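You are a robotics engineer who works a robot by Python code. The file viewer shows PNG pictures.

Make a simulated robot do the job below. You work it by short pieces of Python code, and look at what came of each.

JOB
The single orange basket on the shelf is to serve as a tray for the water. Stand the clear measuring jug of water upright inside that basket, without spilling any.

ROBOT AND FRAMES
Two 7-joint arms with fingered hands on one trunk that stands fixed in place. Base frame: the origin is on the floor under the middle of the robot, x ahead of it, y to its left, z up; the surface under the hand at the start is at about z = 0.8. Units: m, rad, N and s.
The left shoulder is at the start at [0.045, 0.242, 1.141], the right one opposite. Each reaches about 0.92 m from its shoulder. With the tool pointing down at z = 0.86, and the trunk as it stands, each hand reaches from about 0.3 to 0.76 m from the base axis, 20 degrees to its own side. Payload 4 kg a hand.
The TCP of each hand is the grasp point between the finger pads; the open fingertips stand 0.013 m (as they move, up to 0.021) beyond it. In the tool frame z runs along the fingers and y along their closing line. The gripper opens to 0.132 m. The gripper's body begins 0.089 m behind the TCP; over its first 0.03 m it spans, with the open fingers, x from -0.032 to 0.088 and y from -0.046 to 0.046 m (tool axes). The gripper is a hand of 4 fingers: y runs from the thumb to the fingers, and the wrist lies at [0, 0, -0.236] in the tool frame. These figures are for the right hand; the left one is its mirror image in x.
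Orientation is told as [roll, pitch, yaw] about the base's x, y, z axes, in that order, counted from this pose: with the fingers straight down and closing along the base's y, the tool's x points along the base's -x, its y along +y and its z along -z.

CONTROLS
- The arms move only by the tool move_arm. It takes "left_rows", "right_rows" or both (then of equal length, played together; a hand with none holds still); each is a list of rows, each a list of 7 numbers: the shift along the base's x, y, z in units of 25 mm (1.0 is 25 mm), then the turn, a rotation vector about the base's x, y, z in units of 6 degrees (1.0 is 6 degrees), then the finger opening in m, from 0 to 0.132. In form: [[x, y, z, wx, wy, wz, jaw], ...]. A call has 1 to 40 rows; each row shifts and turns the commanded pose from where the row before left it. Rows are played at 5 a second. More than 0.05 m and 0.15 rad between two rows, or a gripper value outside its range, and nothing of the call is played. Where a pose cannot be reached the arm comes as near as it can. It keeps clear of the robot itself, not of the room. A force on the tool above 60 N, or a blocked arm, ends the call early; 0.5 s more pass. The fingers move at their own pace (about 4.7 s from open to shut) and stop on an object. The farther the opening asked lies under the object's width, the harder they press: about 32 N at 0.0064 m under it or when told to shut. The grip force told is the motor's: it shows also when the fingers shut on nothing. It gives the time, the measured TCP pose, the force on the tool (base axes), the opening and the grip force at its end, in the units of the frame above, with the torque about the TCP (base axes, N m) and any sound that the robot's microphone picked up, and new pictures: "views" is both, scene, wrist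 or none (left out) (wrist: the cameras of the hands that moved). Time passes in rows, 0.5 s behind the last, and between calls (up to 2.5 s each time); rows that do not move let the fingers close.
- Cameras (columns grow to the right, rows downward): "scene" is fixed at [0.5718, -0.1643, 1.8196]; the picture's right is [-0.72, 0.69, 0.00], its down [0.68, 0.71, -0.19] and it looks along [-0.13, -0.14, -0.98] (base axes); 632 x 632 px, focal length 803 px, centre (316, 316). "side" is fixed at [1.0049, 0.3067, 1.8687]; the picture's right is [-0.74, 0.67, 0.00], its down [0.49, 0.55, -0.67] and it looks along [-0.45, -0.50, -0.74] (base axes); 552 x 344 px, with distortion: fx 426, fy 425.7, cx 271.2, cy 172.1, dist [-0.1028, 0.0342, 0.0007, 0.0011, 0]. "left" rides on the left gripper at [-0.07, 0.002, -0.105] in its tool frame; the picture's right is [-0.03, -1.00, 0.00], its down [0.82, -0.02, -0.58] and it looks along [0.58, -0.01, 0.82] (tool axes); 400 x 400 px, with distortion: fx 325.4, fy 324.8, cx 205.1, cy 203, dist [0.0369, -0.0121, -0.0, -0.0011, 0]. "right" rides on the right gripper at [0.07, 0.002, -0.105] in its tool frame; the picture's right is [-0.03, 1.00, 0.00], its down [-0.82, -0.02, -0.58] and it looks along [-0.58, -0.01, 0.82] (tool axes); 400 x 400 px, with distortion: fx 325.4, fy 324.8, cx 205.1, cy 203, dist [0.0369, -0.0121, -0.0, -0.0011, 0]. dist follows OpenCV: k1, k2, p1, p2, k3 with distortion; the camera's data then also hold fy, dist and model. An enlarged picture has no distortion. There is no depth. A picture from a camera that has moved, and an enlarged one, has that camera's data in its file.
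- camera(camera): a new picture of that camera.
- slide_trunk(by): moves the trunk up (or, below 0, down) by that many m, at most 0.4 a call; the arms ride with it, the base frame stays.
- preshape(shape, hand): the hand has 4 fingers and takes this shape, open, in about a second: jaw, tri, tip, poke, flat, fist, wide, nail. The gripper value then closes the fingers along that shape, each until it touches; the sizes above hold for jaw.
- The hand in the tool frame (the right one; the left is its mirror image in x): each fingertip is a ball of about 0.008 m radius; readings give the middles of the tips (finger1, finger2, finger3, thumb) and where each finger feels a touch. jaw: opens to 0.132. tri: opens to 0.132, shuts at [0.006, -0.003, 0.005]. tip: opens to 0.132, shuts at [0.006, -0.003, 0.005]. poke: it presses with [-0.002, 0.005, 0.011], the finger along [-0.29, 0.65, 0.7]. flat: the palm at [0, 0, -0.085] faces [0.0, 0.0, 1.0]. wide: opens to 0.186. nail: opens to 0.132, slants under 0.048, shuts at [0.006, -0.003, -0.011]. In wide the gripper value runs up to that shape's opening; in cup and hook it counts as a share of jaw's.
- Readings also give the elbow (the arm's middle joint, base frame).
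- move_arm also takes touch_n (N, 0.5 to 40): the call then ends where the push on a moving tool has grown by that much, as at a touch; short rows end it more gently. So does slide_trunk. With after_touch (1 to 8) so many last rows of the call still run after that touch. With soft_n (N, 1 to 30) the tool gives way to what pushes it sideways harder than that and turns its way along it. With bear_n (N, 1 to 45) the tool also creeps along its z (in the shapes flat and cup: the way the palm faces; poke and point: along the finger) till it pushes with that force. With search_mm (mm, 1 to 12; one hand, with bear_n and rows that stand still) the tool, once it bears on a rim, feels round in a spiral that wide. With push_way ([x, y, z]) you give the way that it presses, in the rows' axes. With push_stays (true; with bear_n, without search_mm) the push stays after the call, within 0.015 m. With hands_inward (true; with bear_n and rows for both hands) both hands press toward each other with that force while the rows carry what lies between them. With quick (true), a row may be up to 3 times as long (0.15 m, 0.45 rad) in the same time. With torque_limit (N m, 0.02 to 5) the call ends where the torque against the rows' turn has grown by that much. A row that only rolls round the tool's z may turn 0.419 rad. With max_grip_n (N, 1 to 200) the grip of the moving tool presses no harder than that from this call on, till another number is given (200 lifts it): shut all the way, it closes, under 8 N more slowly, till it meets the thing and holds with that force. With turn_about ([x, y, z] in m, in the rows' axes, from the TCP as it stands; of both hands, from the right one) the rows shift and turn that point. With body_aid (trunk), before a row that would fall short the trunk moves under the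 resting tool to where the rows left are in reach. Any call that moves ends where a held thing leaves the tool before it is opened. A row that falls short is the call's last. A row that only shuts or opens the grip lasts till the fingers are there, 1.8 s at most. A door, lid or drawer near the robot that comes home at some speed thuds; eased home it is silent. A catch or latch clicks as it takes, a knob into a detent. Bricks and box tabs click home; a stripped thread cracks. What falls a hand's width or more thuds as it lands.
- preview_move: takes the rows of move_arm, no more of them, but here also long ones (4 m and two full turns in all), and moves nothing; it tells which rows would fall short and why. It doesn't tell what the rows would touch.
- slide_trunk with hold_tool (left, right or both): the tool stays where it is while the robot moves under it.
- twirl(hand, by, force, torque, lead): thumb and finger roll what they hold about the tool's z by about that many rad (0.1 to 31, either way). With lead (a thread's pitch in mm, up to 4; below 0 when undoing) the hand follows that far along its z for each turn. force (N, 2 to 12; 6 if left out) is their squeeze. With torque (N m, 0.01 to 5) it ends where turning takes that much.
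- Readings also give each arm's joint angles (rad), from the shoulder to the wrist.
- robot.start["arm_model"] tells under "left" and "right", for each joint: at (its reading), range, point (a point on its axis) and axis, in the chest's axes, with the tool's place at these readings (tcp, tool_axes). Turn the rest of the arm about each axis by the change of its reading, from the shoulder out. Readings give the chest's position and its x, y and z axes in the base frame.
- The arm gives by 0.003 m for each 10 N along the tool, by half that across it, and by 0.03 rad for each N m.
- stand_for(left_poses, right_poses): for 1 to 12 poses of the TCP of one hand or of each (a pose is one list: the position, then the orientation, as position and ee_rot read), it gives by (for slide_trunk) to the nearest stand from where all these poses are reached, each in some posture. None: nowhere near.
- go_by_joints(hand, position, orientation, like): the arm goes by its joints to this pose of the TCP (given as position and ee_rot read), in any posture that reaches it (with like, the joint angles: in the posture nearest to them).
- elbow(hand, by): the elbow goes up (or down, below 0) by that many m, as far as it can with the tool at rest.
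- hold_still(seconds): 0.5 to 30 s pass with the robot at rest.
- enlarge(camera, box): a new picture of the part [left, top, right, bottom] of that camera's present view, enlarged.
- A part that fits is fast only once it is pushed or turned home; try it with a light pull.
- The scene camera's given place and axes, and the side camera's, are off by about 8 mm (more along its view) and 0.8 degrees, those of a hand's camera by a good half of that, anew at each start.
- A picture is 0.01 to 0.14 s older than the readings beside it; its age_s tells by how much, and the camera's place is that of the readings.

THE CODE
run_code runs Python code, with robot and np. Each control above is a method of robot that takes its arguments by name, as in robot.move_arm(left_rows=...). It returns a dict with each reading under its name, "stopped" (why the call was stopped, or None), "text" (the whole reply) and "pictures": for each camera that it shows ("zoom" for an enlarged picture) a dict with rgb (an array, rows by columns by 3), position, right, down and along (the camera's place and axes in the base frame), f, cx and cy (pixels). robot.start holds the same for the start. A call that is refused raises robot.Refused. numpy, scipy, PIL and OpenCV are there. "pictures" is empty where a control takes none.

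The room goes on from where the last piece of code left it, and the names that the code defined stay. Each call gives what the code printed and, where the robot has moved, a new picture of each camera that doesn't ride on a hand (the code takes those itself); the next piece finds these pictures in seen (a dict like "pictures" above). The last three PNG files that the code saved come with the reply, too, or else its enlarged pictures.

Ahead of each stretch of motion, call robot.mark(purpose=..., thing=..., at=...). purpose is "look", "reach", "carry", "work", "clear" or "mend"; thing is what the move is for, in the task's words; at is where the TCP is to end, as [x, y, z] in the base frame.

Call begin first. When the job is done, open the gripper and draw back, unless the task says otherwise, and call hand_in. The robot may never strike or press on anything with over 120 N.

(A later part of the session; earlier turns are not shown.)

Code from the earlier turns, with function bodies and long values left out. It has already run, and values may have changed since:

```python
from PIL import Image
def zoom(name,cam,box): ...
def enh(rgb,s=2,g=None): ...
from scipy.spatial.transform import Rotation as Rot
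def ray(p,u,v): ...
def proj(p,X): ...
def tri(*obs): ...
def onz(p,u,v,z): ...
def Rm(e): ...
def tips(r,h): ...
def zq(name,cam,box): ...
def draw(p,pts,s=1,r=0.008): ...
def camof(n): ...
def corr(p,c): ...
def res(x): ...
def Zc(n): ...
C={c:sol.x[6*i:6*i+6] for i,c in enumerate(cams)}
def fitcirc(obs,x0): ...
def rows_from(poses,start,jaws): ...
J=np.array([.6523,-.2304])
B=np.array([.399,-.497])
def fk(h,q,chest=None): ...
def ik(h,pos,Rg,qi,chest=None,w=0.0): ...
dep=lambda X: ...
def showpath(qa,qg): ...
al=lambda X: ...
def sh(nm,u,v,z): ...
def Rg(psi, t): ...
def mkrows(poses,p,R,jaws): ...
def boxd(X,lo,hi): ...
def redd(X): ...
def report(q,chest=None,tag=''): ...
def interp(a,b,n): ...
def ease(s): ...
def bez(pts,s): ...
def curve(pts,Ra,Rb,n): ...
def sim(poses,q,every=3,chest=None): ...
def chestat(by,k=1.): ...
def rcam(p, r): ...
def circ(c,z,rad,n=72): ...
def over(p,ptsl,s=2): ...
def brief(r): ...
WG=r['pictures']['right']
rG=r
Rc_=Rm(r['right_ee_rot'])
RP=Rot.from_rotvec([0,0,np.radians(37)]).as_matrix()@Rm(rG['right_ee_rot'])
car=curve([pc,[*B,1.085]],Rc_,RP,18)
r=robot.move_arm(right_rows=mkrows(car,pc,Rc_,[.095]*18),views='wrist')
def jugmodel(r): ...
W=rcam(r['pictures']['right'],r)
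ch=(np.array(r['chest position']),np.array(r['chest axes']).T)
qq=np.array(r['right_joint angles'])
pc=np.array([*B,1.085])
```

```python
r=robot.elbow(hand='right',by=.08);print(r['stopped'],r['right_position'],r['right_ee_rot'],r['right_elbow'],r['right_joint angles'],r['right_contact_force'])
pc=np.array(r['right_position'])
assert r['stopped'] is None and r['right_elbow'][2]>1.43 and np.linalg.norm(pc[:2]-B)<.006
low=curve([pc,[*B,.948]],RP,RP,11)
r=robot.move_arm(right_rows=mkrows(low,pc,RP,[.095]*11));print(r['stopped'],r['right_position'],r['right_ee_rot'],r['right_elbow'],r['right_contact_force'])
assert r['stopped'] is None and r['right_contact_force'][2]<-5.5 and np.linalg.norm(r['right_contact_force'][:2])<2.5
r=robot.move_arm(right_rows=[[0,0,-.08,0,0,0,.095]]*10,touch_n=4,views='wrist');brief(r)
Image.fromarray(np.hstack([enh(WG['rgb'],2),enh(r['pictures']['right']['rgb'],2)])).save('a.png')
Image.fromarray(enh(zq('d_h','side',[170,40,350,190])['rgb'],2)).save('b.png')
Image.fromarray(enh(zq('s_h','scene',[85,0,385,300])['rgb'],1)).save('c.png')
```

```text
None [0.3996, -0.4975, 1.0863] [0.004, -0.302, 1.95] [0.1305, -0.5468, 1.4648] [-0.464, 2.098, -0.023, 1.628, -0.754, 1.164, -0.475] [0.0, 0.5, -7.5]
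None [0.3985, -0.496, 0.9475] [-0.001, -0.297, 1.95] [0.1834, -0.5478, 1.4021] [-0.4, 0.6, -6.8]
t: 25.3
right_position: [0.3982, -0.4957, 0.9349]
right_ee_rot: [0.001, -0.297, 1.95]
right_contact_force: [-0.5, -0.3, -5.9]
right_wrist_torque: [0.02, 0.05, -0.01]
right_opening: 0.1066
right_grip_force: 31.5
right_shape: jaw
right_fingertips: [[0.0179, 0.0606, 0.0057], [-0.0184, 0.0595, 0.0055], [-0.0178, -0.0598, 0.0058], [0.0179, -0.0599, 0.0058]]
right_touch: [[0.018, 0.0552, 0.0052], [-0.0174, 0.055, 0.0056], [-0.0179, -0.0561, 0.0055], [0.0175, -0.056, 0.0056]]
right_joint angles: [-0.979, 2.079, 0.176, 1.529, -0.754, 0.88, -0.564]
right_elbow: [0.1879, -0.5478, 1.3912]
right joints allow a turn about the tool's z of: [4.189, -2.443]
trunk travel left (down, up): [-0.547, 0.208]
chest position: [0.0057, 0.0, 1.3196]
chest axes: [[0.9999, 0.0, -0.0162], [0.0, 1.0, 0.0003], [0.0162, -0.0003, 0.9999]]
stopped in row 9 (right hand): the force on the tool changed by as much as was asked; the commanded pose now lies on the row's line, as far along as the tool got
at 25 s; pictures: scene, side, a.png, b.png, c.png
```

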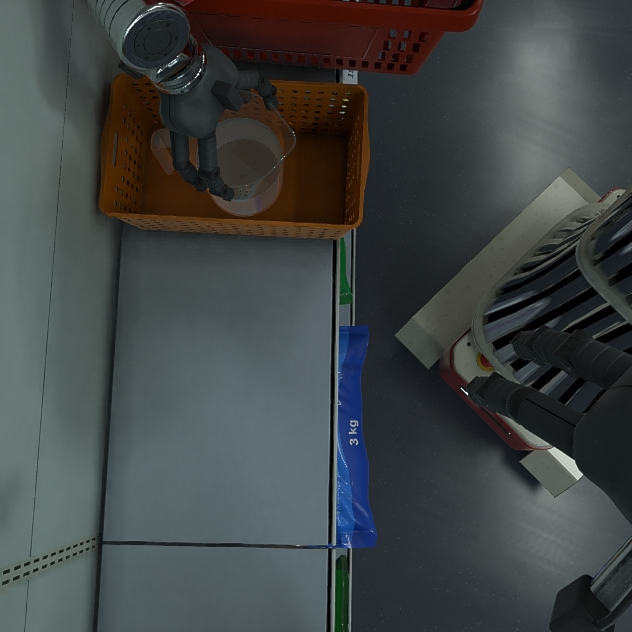

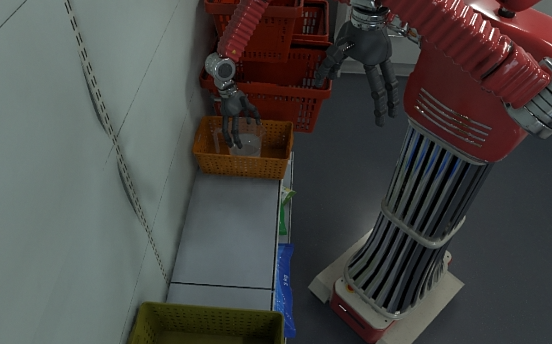

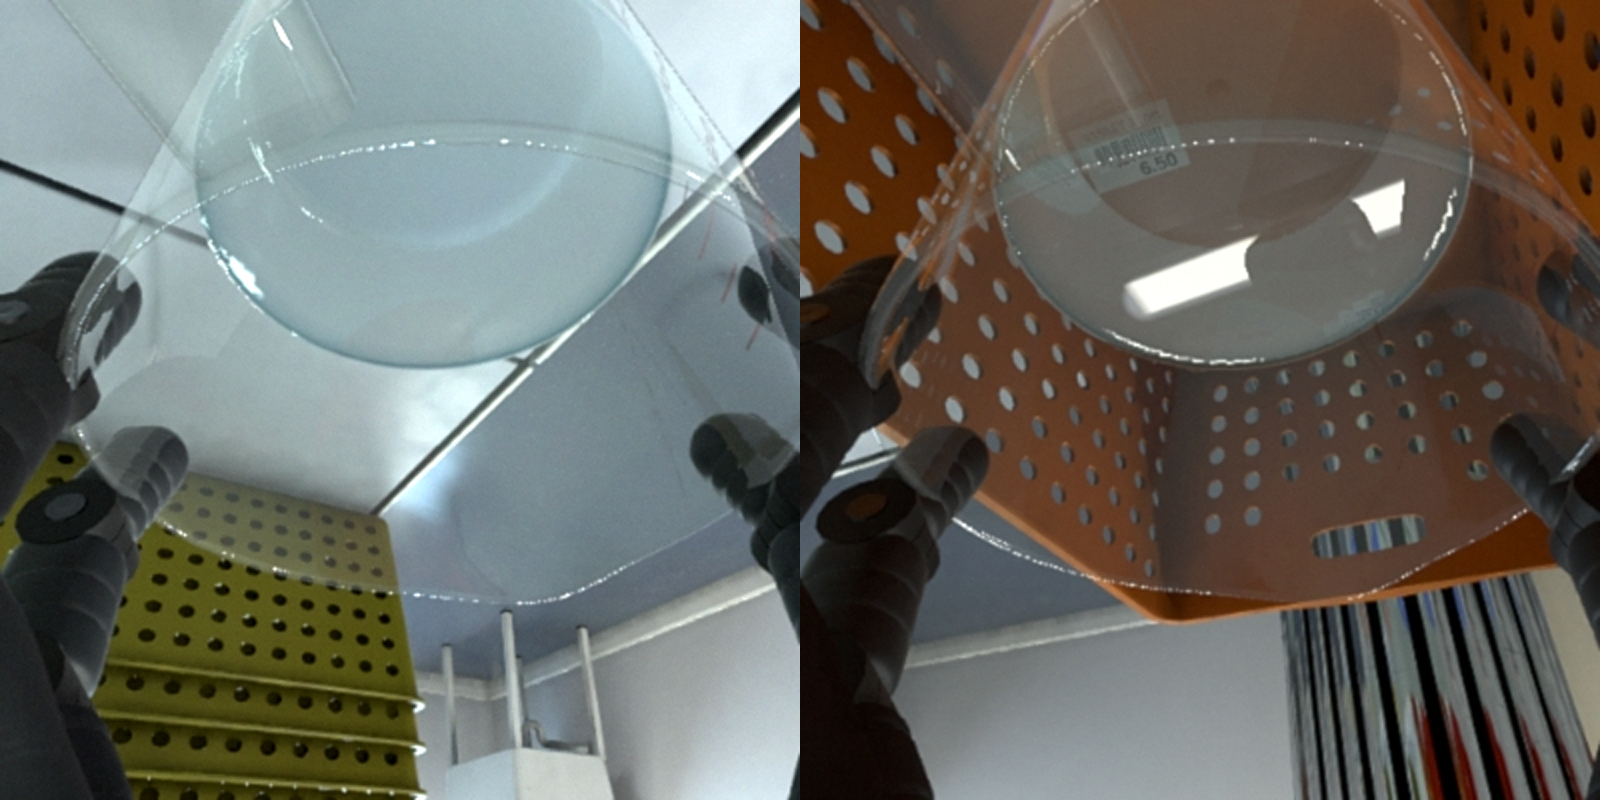

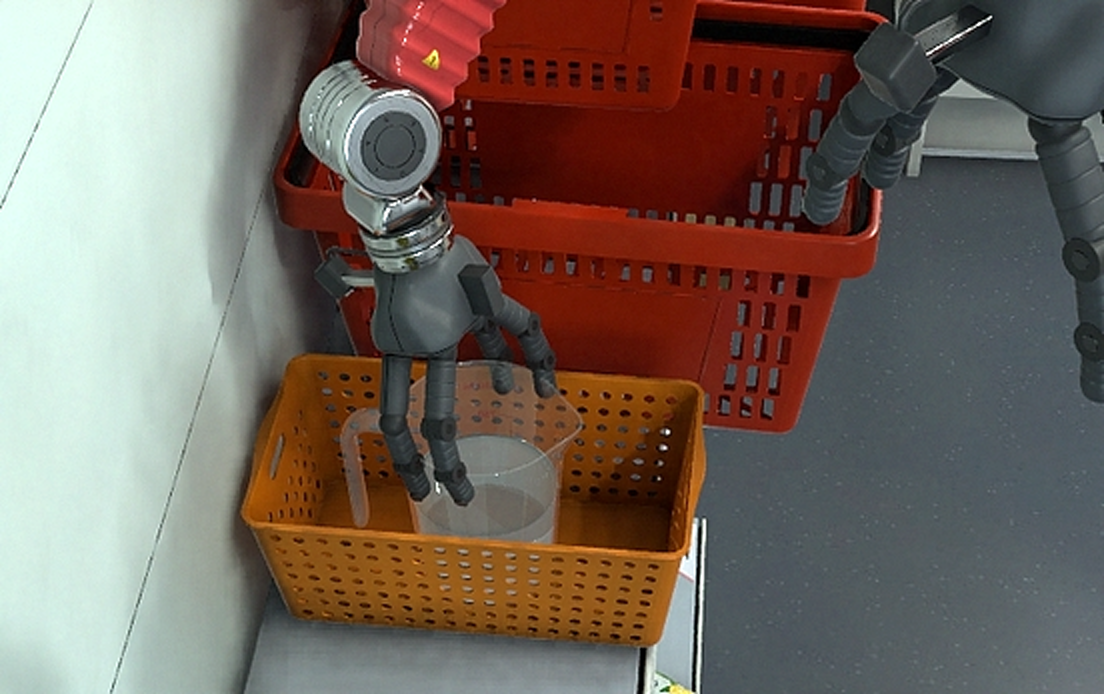

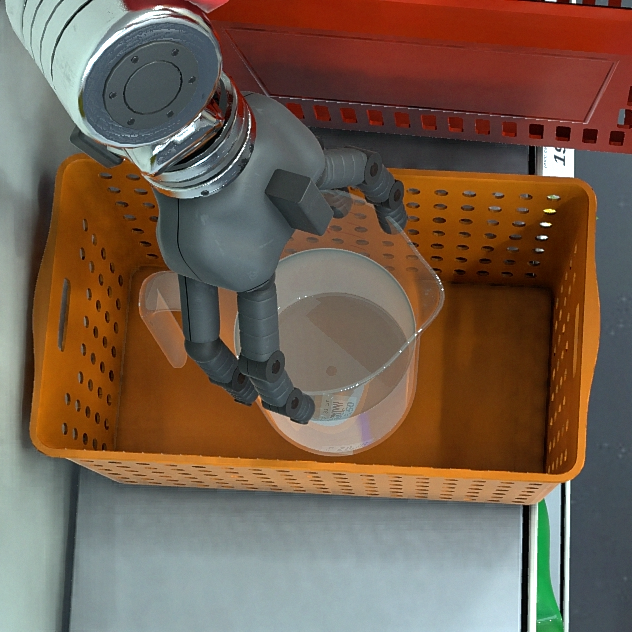

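```python
r=robot.move_arm(right_rows=[[0,0,-.06,0,0,0,.095]]);print(r['right_position'],r['right_contact_force'])
assert r['right_contact_force'][2]>-4.5
OUT=np.array([.395,-.465,1.09])
robot.mark(purpose='clear',thing='clear measuring jug of water',at=[float(a) for a in OUT])
r=robot.move_arm(right_rows=[[0,0,0,0,0,0,.132]],views='wrist');brief(r)
Image.fromarray(enh(r['pictures']['right']['rgb'],2)).save('a.png')
Image.fromarray(enh(zq('s_h','scene',[85,0,385,300])['rgb'],1)).save('c.png')
pc=np.array(r['right_position']);ch=(np.array(r['chest position']),np.array(r['chest axes']).T)
up=curve([pc,pc+[0,0,.07],pc+[0,0,.12],OUT],RP,RP,10);sim(up,np.array(r['right_joint angles']),2,ch)
```

```text
[0.3984, -0.4958, 0.9346] [0.7, 0.4, -2.5]
t: 27.7
right_position: [0.3984, -0.4955, 0.9352]
right_ee_rot: [-0.001, -0.297, 1.95]
right_contact_force: [0.0, -0.3, 0.1]
right_mean force: [-0.29, 0.09, -0.87]
right_wrist_torque: [0.03, -0.04, -0.02]
right_opening: 0.1319
right_grip_force: 0.0
right_shape: jaw
right_fingertips: [[0.0181, 0.0736, 0.0059], [-0.0184, 0.0735, 0.0063], [-0.0181, -0.0745, 0.0061], [0.0181, -0.0737, 0.0063]]
right_joint angles: [-0.979, 2.077, 0.176, 1.529, -0.754, 0.878, -0.564]
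right_elbow: [0.1905, -0.5489, 1.3914]
right joints allow a turn about the tool's z of: [4.189, -2.443]
trunk travel left (down, up): [-0.547, 0.208]
chest position: [0.0053, 0.0003, 1.3196]
chest axes: [[0.9999, 0.0, -0.0159], [0.0, 1.0, 0.0001], [0.0159, -0.0001, 0.9999]]
0.0 [ 0.398 -0.495  0.956] [-0.9   2.07  0.15  1.55 -0.76  0.92 -0.55] elb [ 0.181 -0.55   1.402] red 0.105 hand-red 0.013 wall hand 0.052 wrist 0.1
0.0 [ 0.398 -0.494  1.002] [-0.73  2.07  0.07  1.6  -0.78  1.   -0.51] elb [ 0.163 -0.551  1.426] red 0.12 hand-red 0.015 wall hand 0.053 wrist 0.101
0.0 [ 0.397 -0.487  1.047] [-0.57  2.09  0.01  1.65 -0.78  1.07 -0.47] elb [ 0.147 -0.549  1.449] red 0.142 hand-red 0.026 wall hand 0.059 wrist 0.106
0.0 [ 0.396 -0.474  1.079] [-0.47  2.11 -0.02  1.7  -0.77  1.11 -0.42] elb [ 0.137 -0.545  1.467] red 0.163 hand-red 0.04 wall hand 0.069 wrist 0.117
0.0 [ 0.395 -0.465  1.09 ] [-0.44  2.13 -0.02  1.72 -0.76  1.11 -0.4 ] elb [ 0.134 -0.543  1.474] red 0.172 hand-red 0.051 wall hand 0.076 wrist 0.124
at 28 s; pictures: scene, side, a.png, c.png
```

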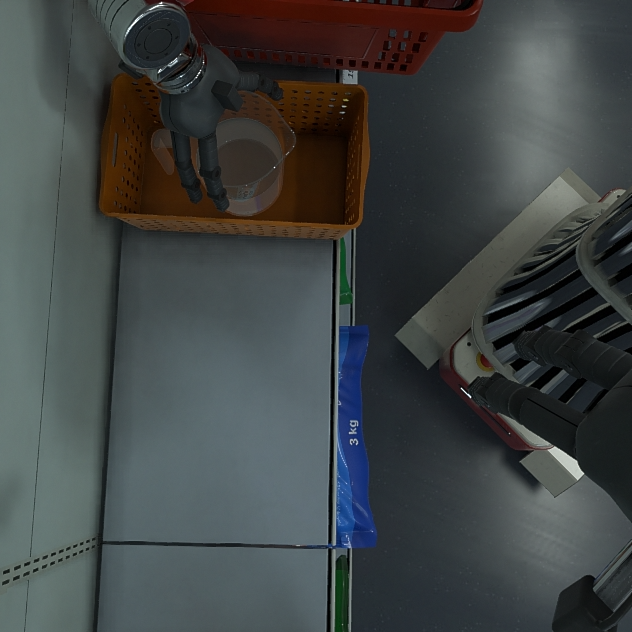

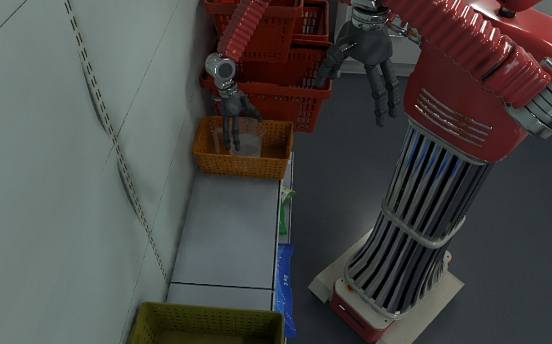

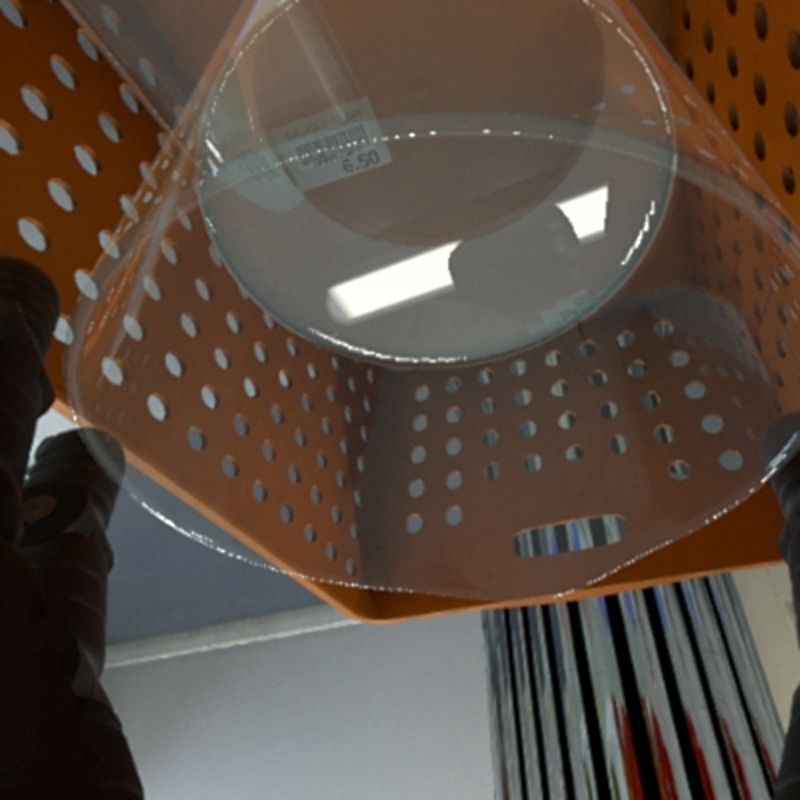

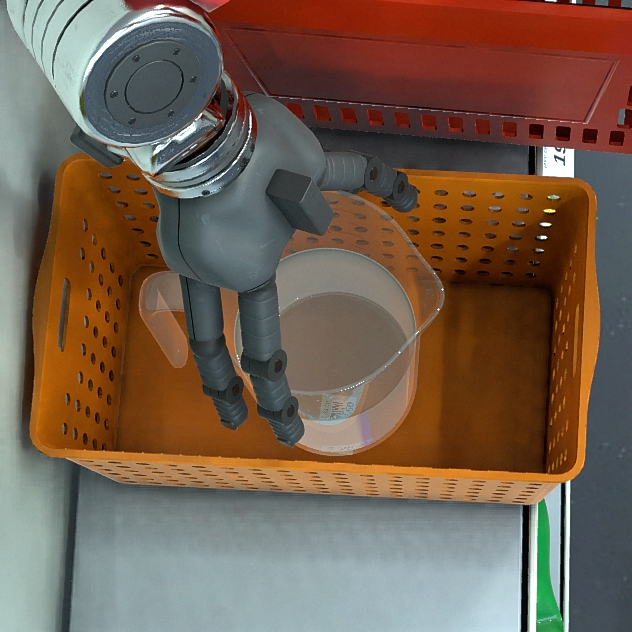

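```python
r=robot.move_arm(right_rows=mkrows(up,pc,RP,[.132]*10),views='wrist');brief(r)
cs=[circ(pc,.952,.0596,36),circ(pc,.886,.0527,36)]
Image.fromarray(over(corr(zq('d_h','side',[180,85,310,190]),C['side']),cs,2)).save('a.png')
Image.fromarray(over(corr(zq('s_h','scene',[85,0,385,300]),C['scene']),cs,2)).save('b.png')
```

```text
t: 30.2
right_position: [0.3939, -0.4646, 1.0889]
right_ee_rot: [0.001, -0.296, 1.953]
right_contact_force: [-0.2, 0.2, 0.2]
right_wrist_torque: [-0.02, -0.03, -0.01]
right_opening: 0.1318
right_grip_force: 0.1
right_shape: jaw
right_fingertips: [[0.0181, 0.0736, 0.0059], [-0.0184, 0.0735, 0.0063], [-0.0181, -0.0745, 0.0061], [0.0191, -0.0738, 0.0046]]
right_joint angles: [-0.431, 2.117, -0.021, 1.733, -0.777, 1.115, -0.386]
right_elbow: [0.1281, -0.546, 1.4714]
right joints allow a turn about the tool's z of: [3.84, -2.793]
trunk travel left (down, up): [-0.547, 0.208]
chest position: [0.0055, 0.0004, 1.3196]
chest axes: [[0.9999, 0.0, -0.016], [0.0, 1.0, 0.0], [0.016, 0.0, 0.9999]]
at 30 s; pictures: scene, side, a.png, b.png
```

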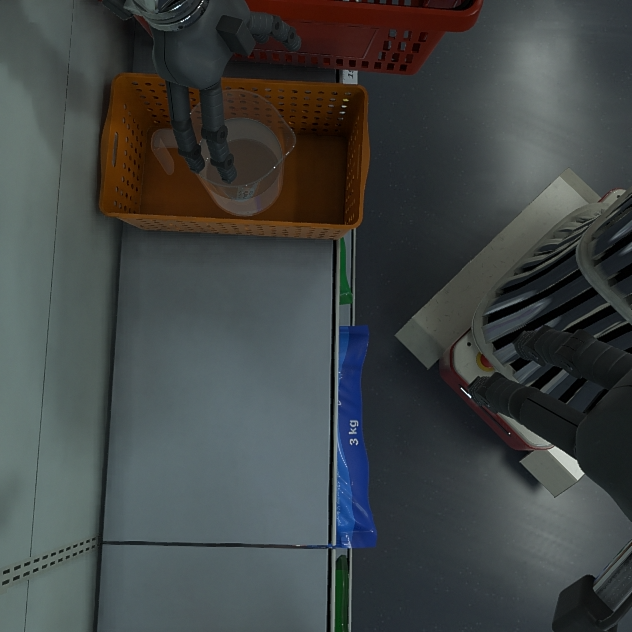

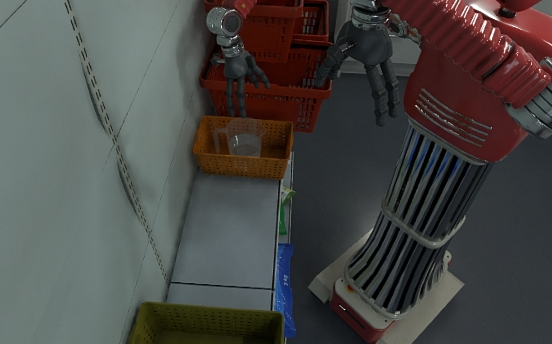

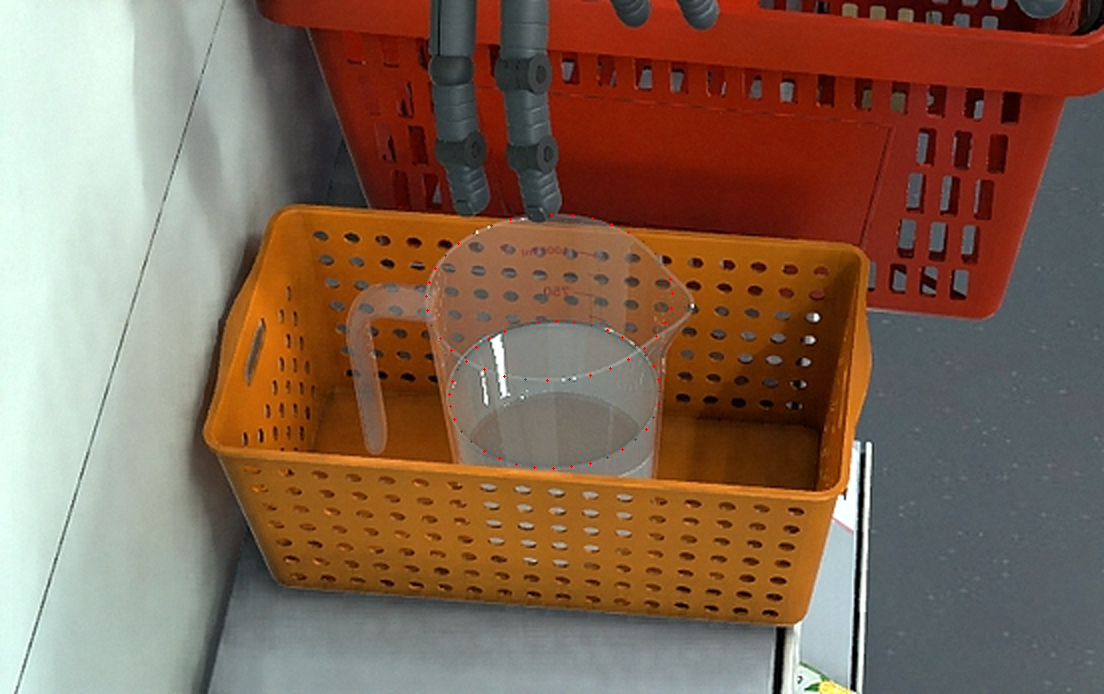

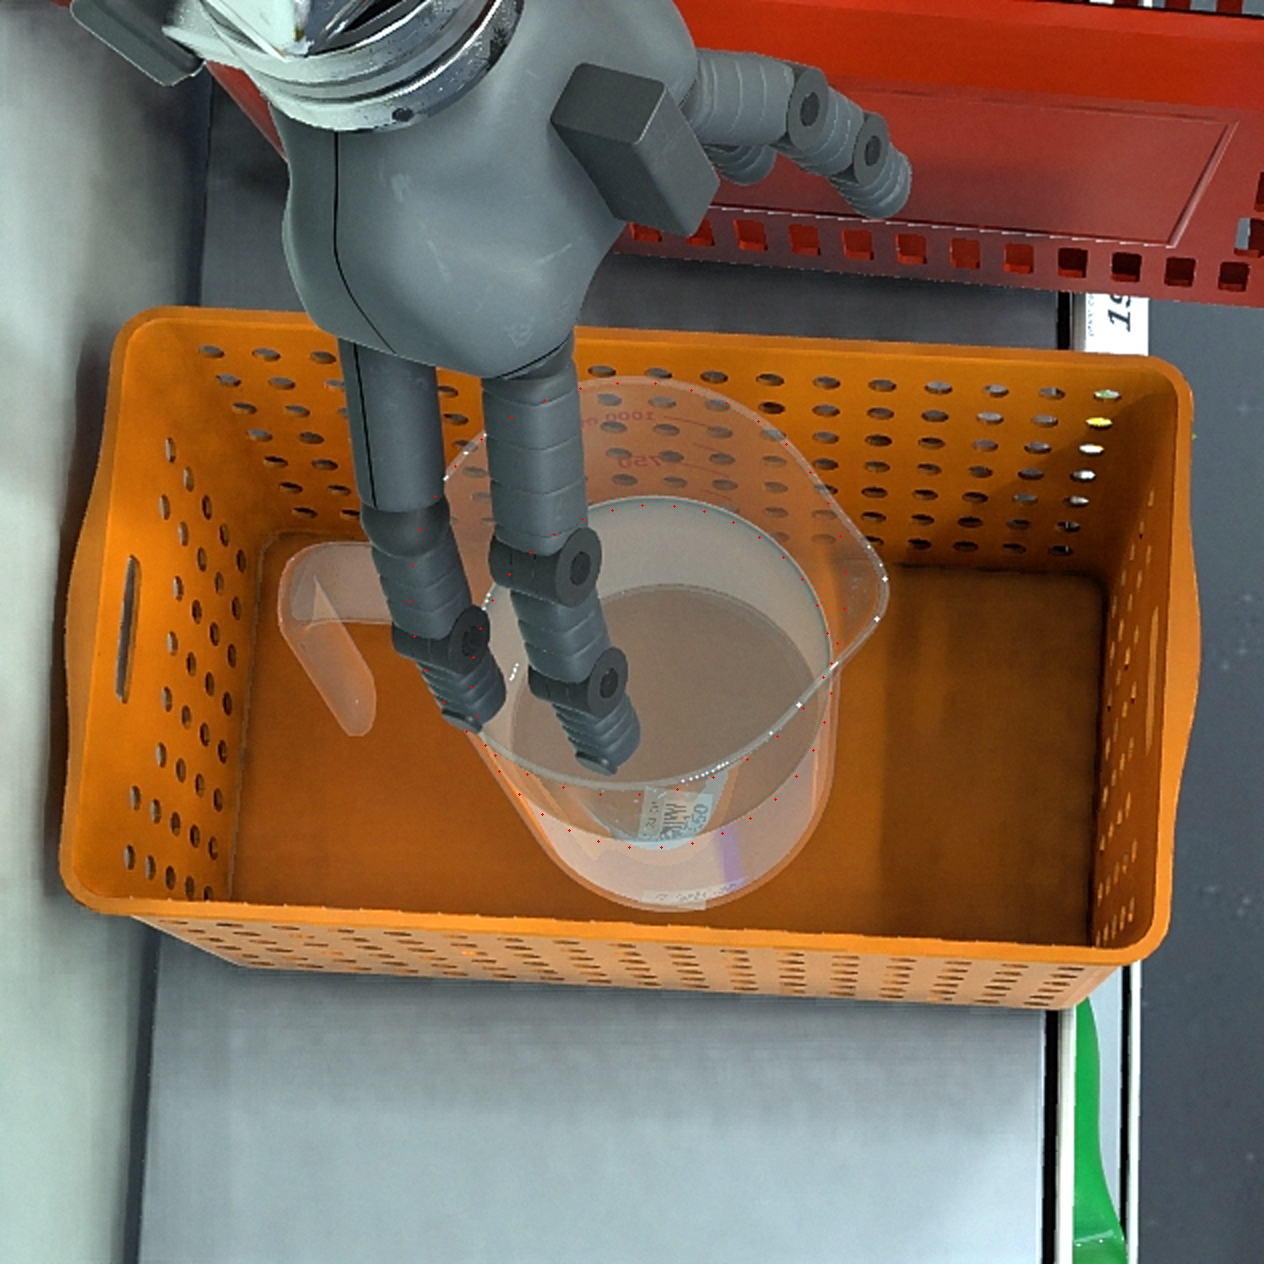

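Request:
hand_in()

```text
Handed in.
```

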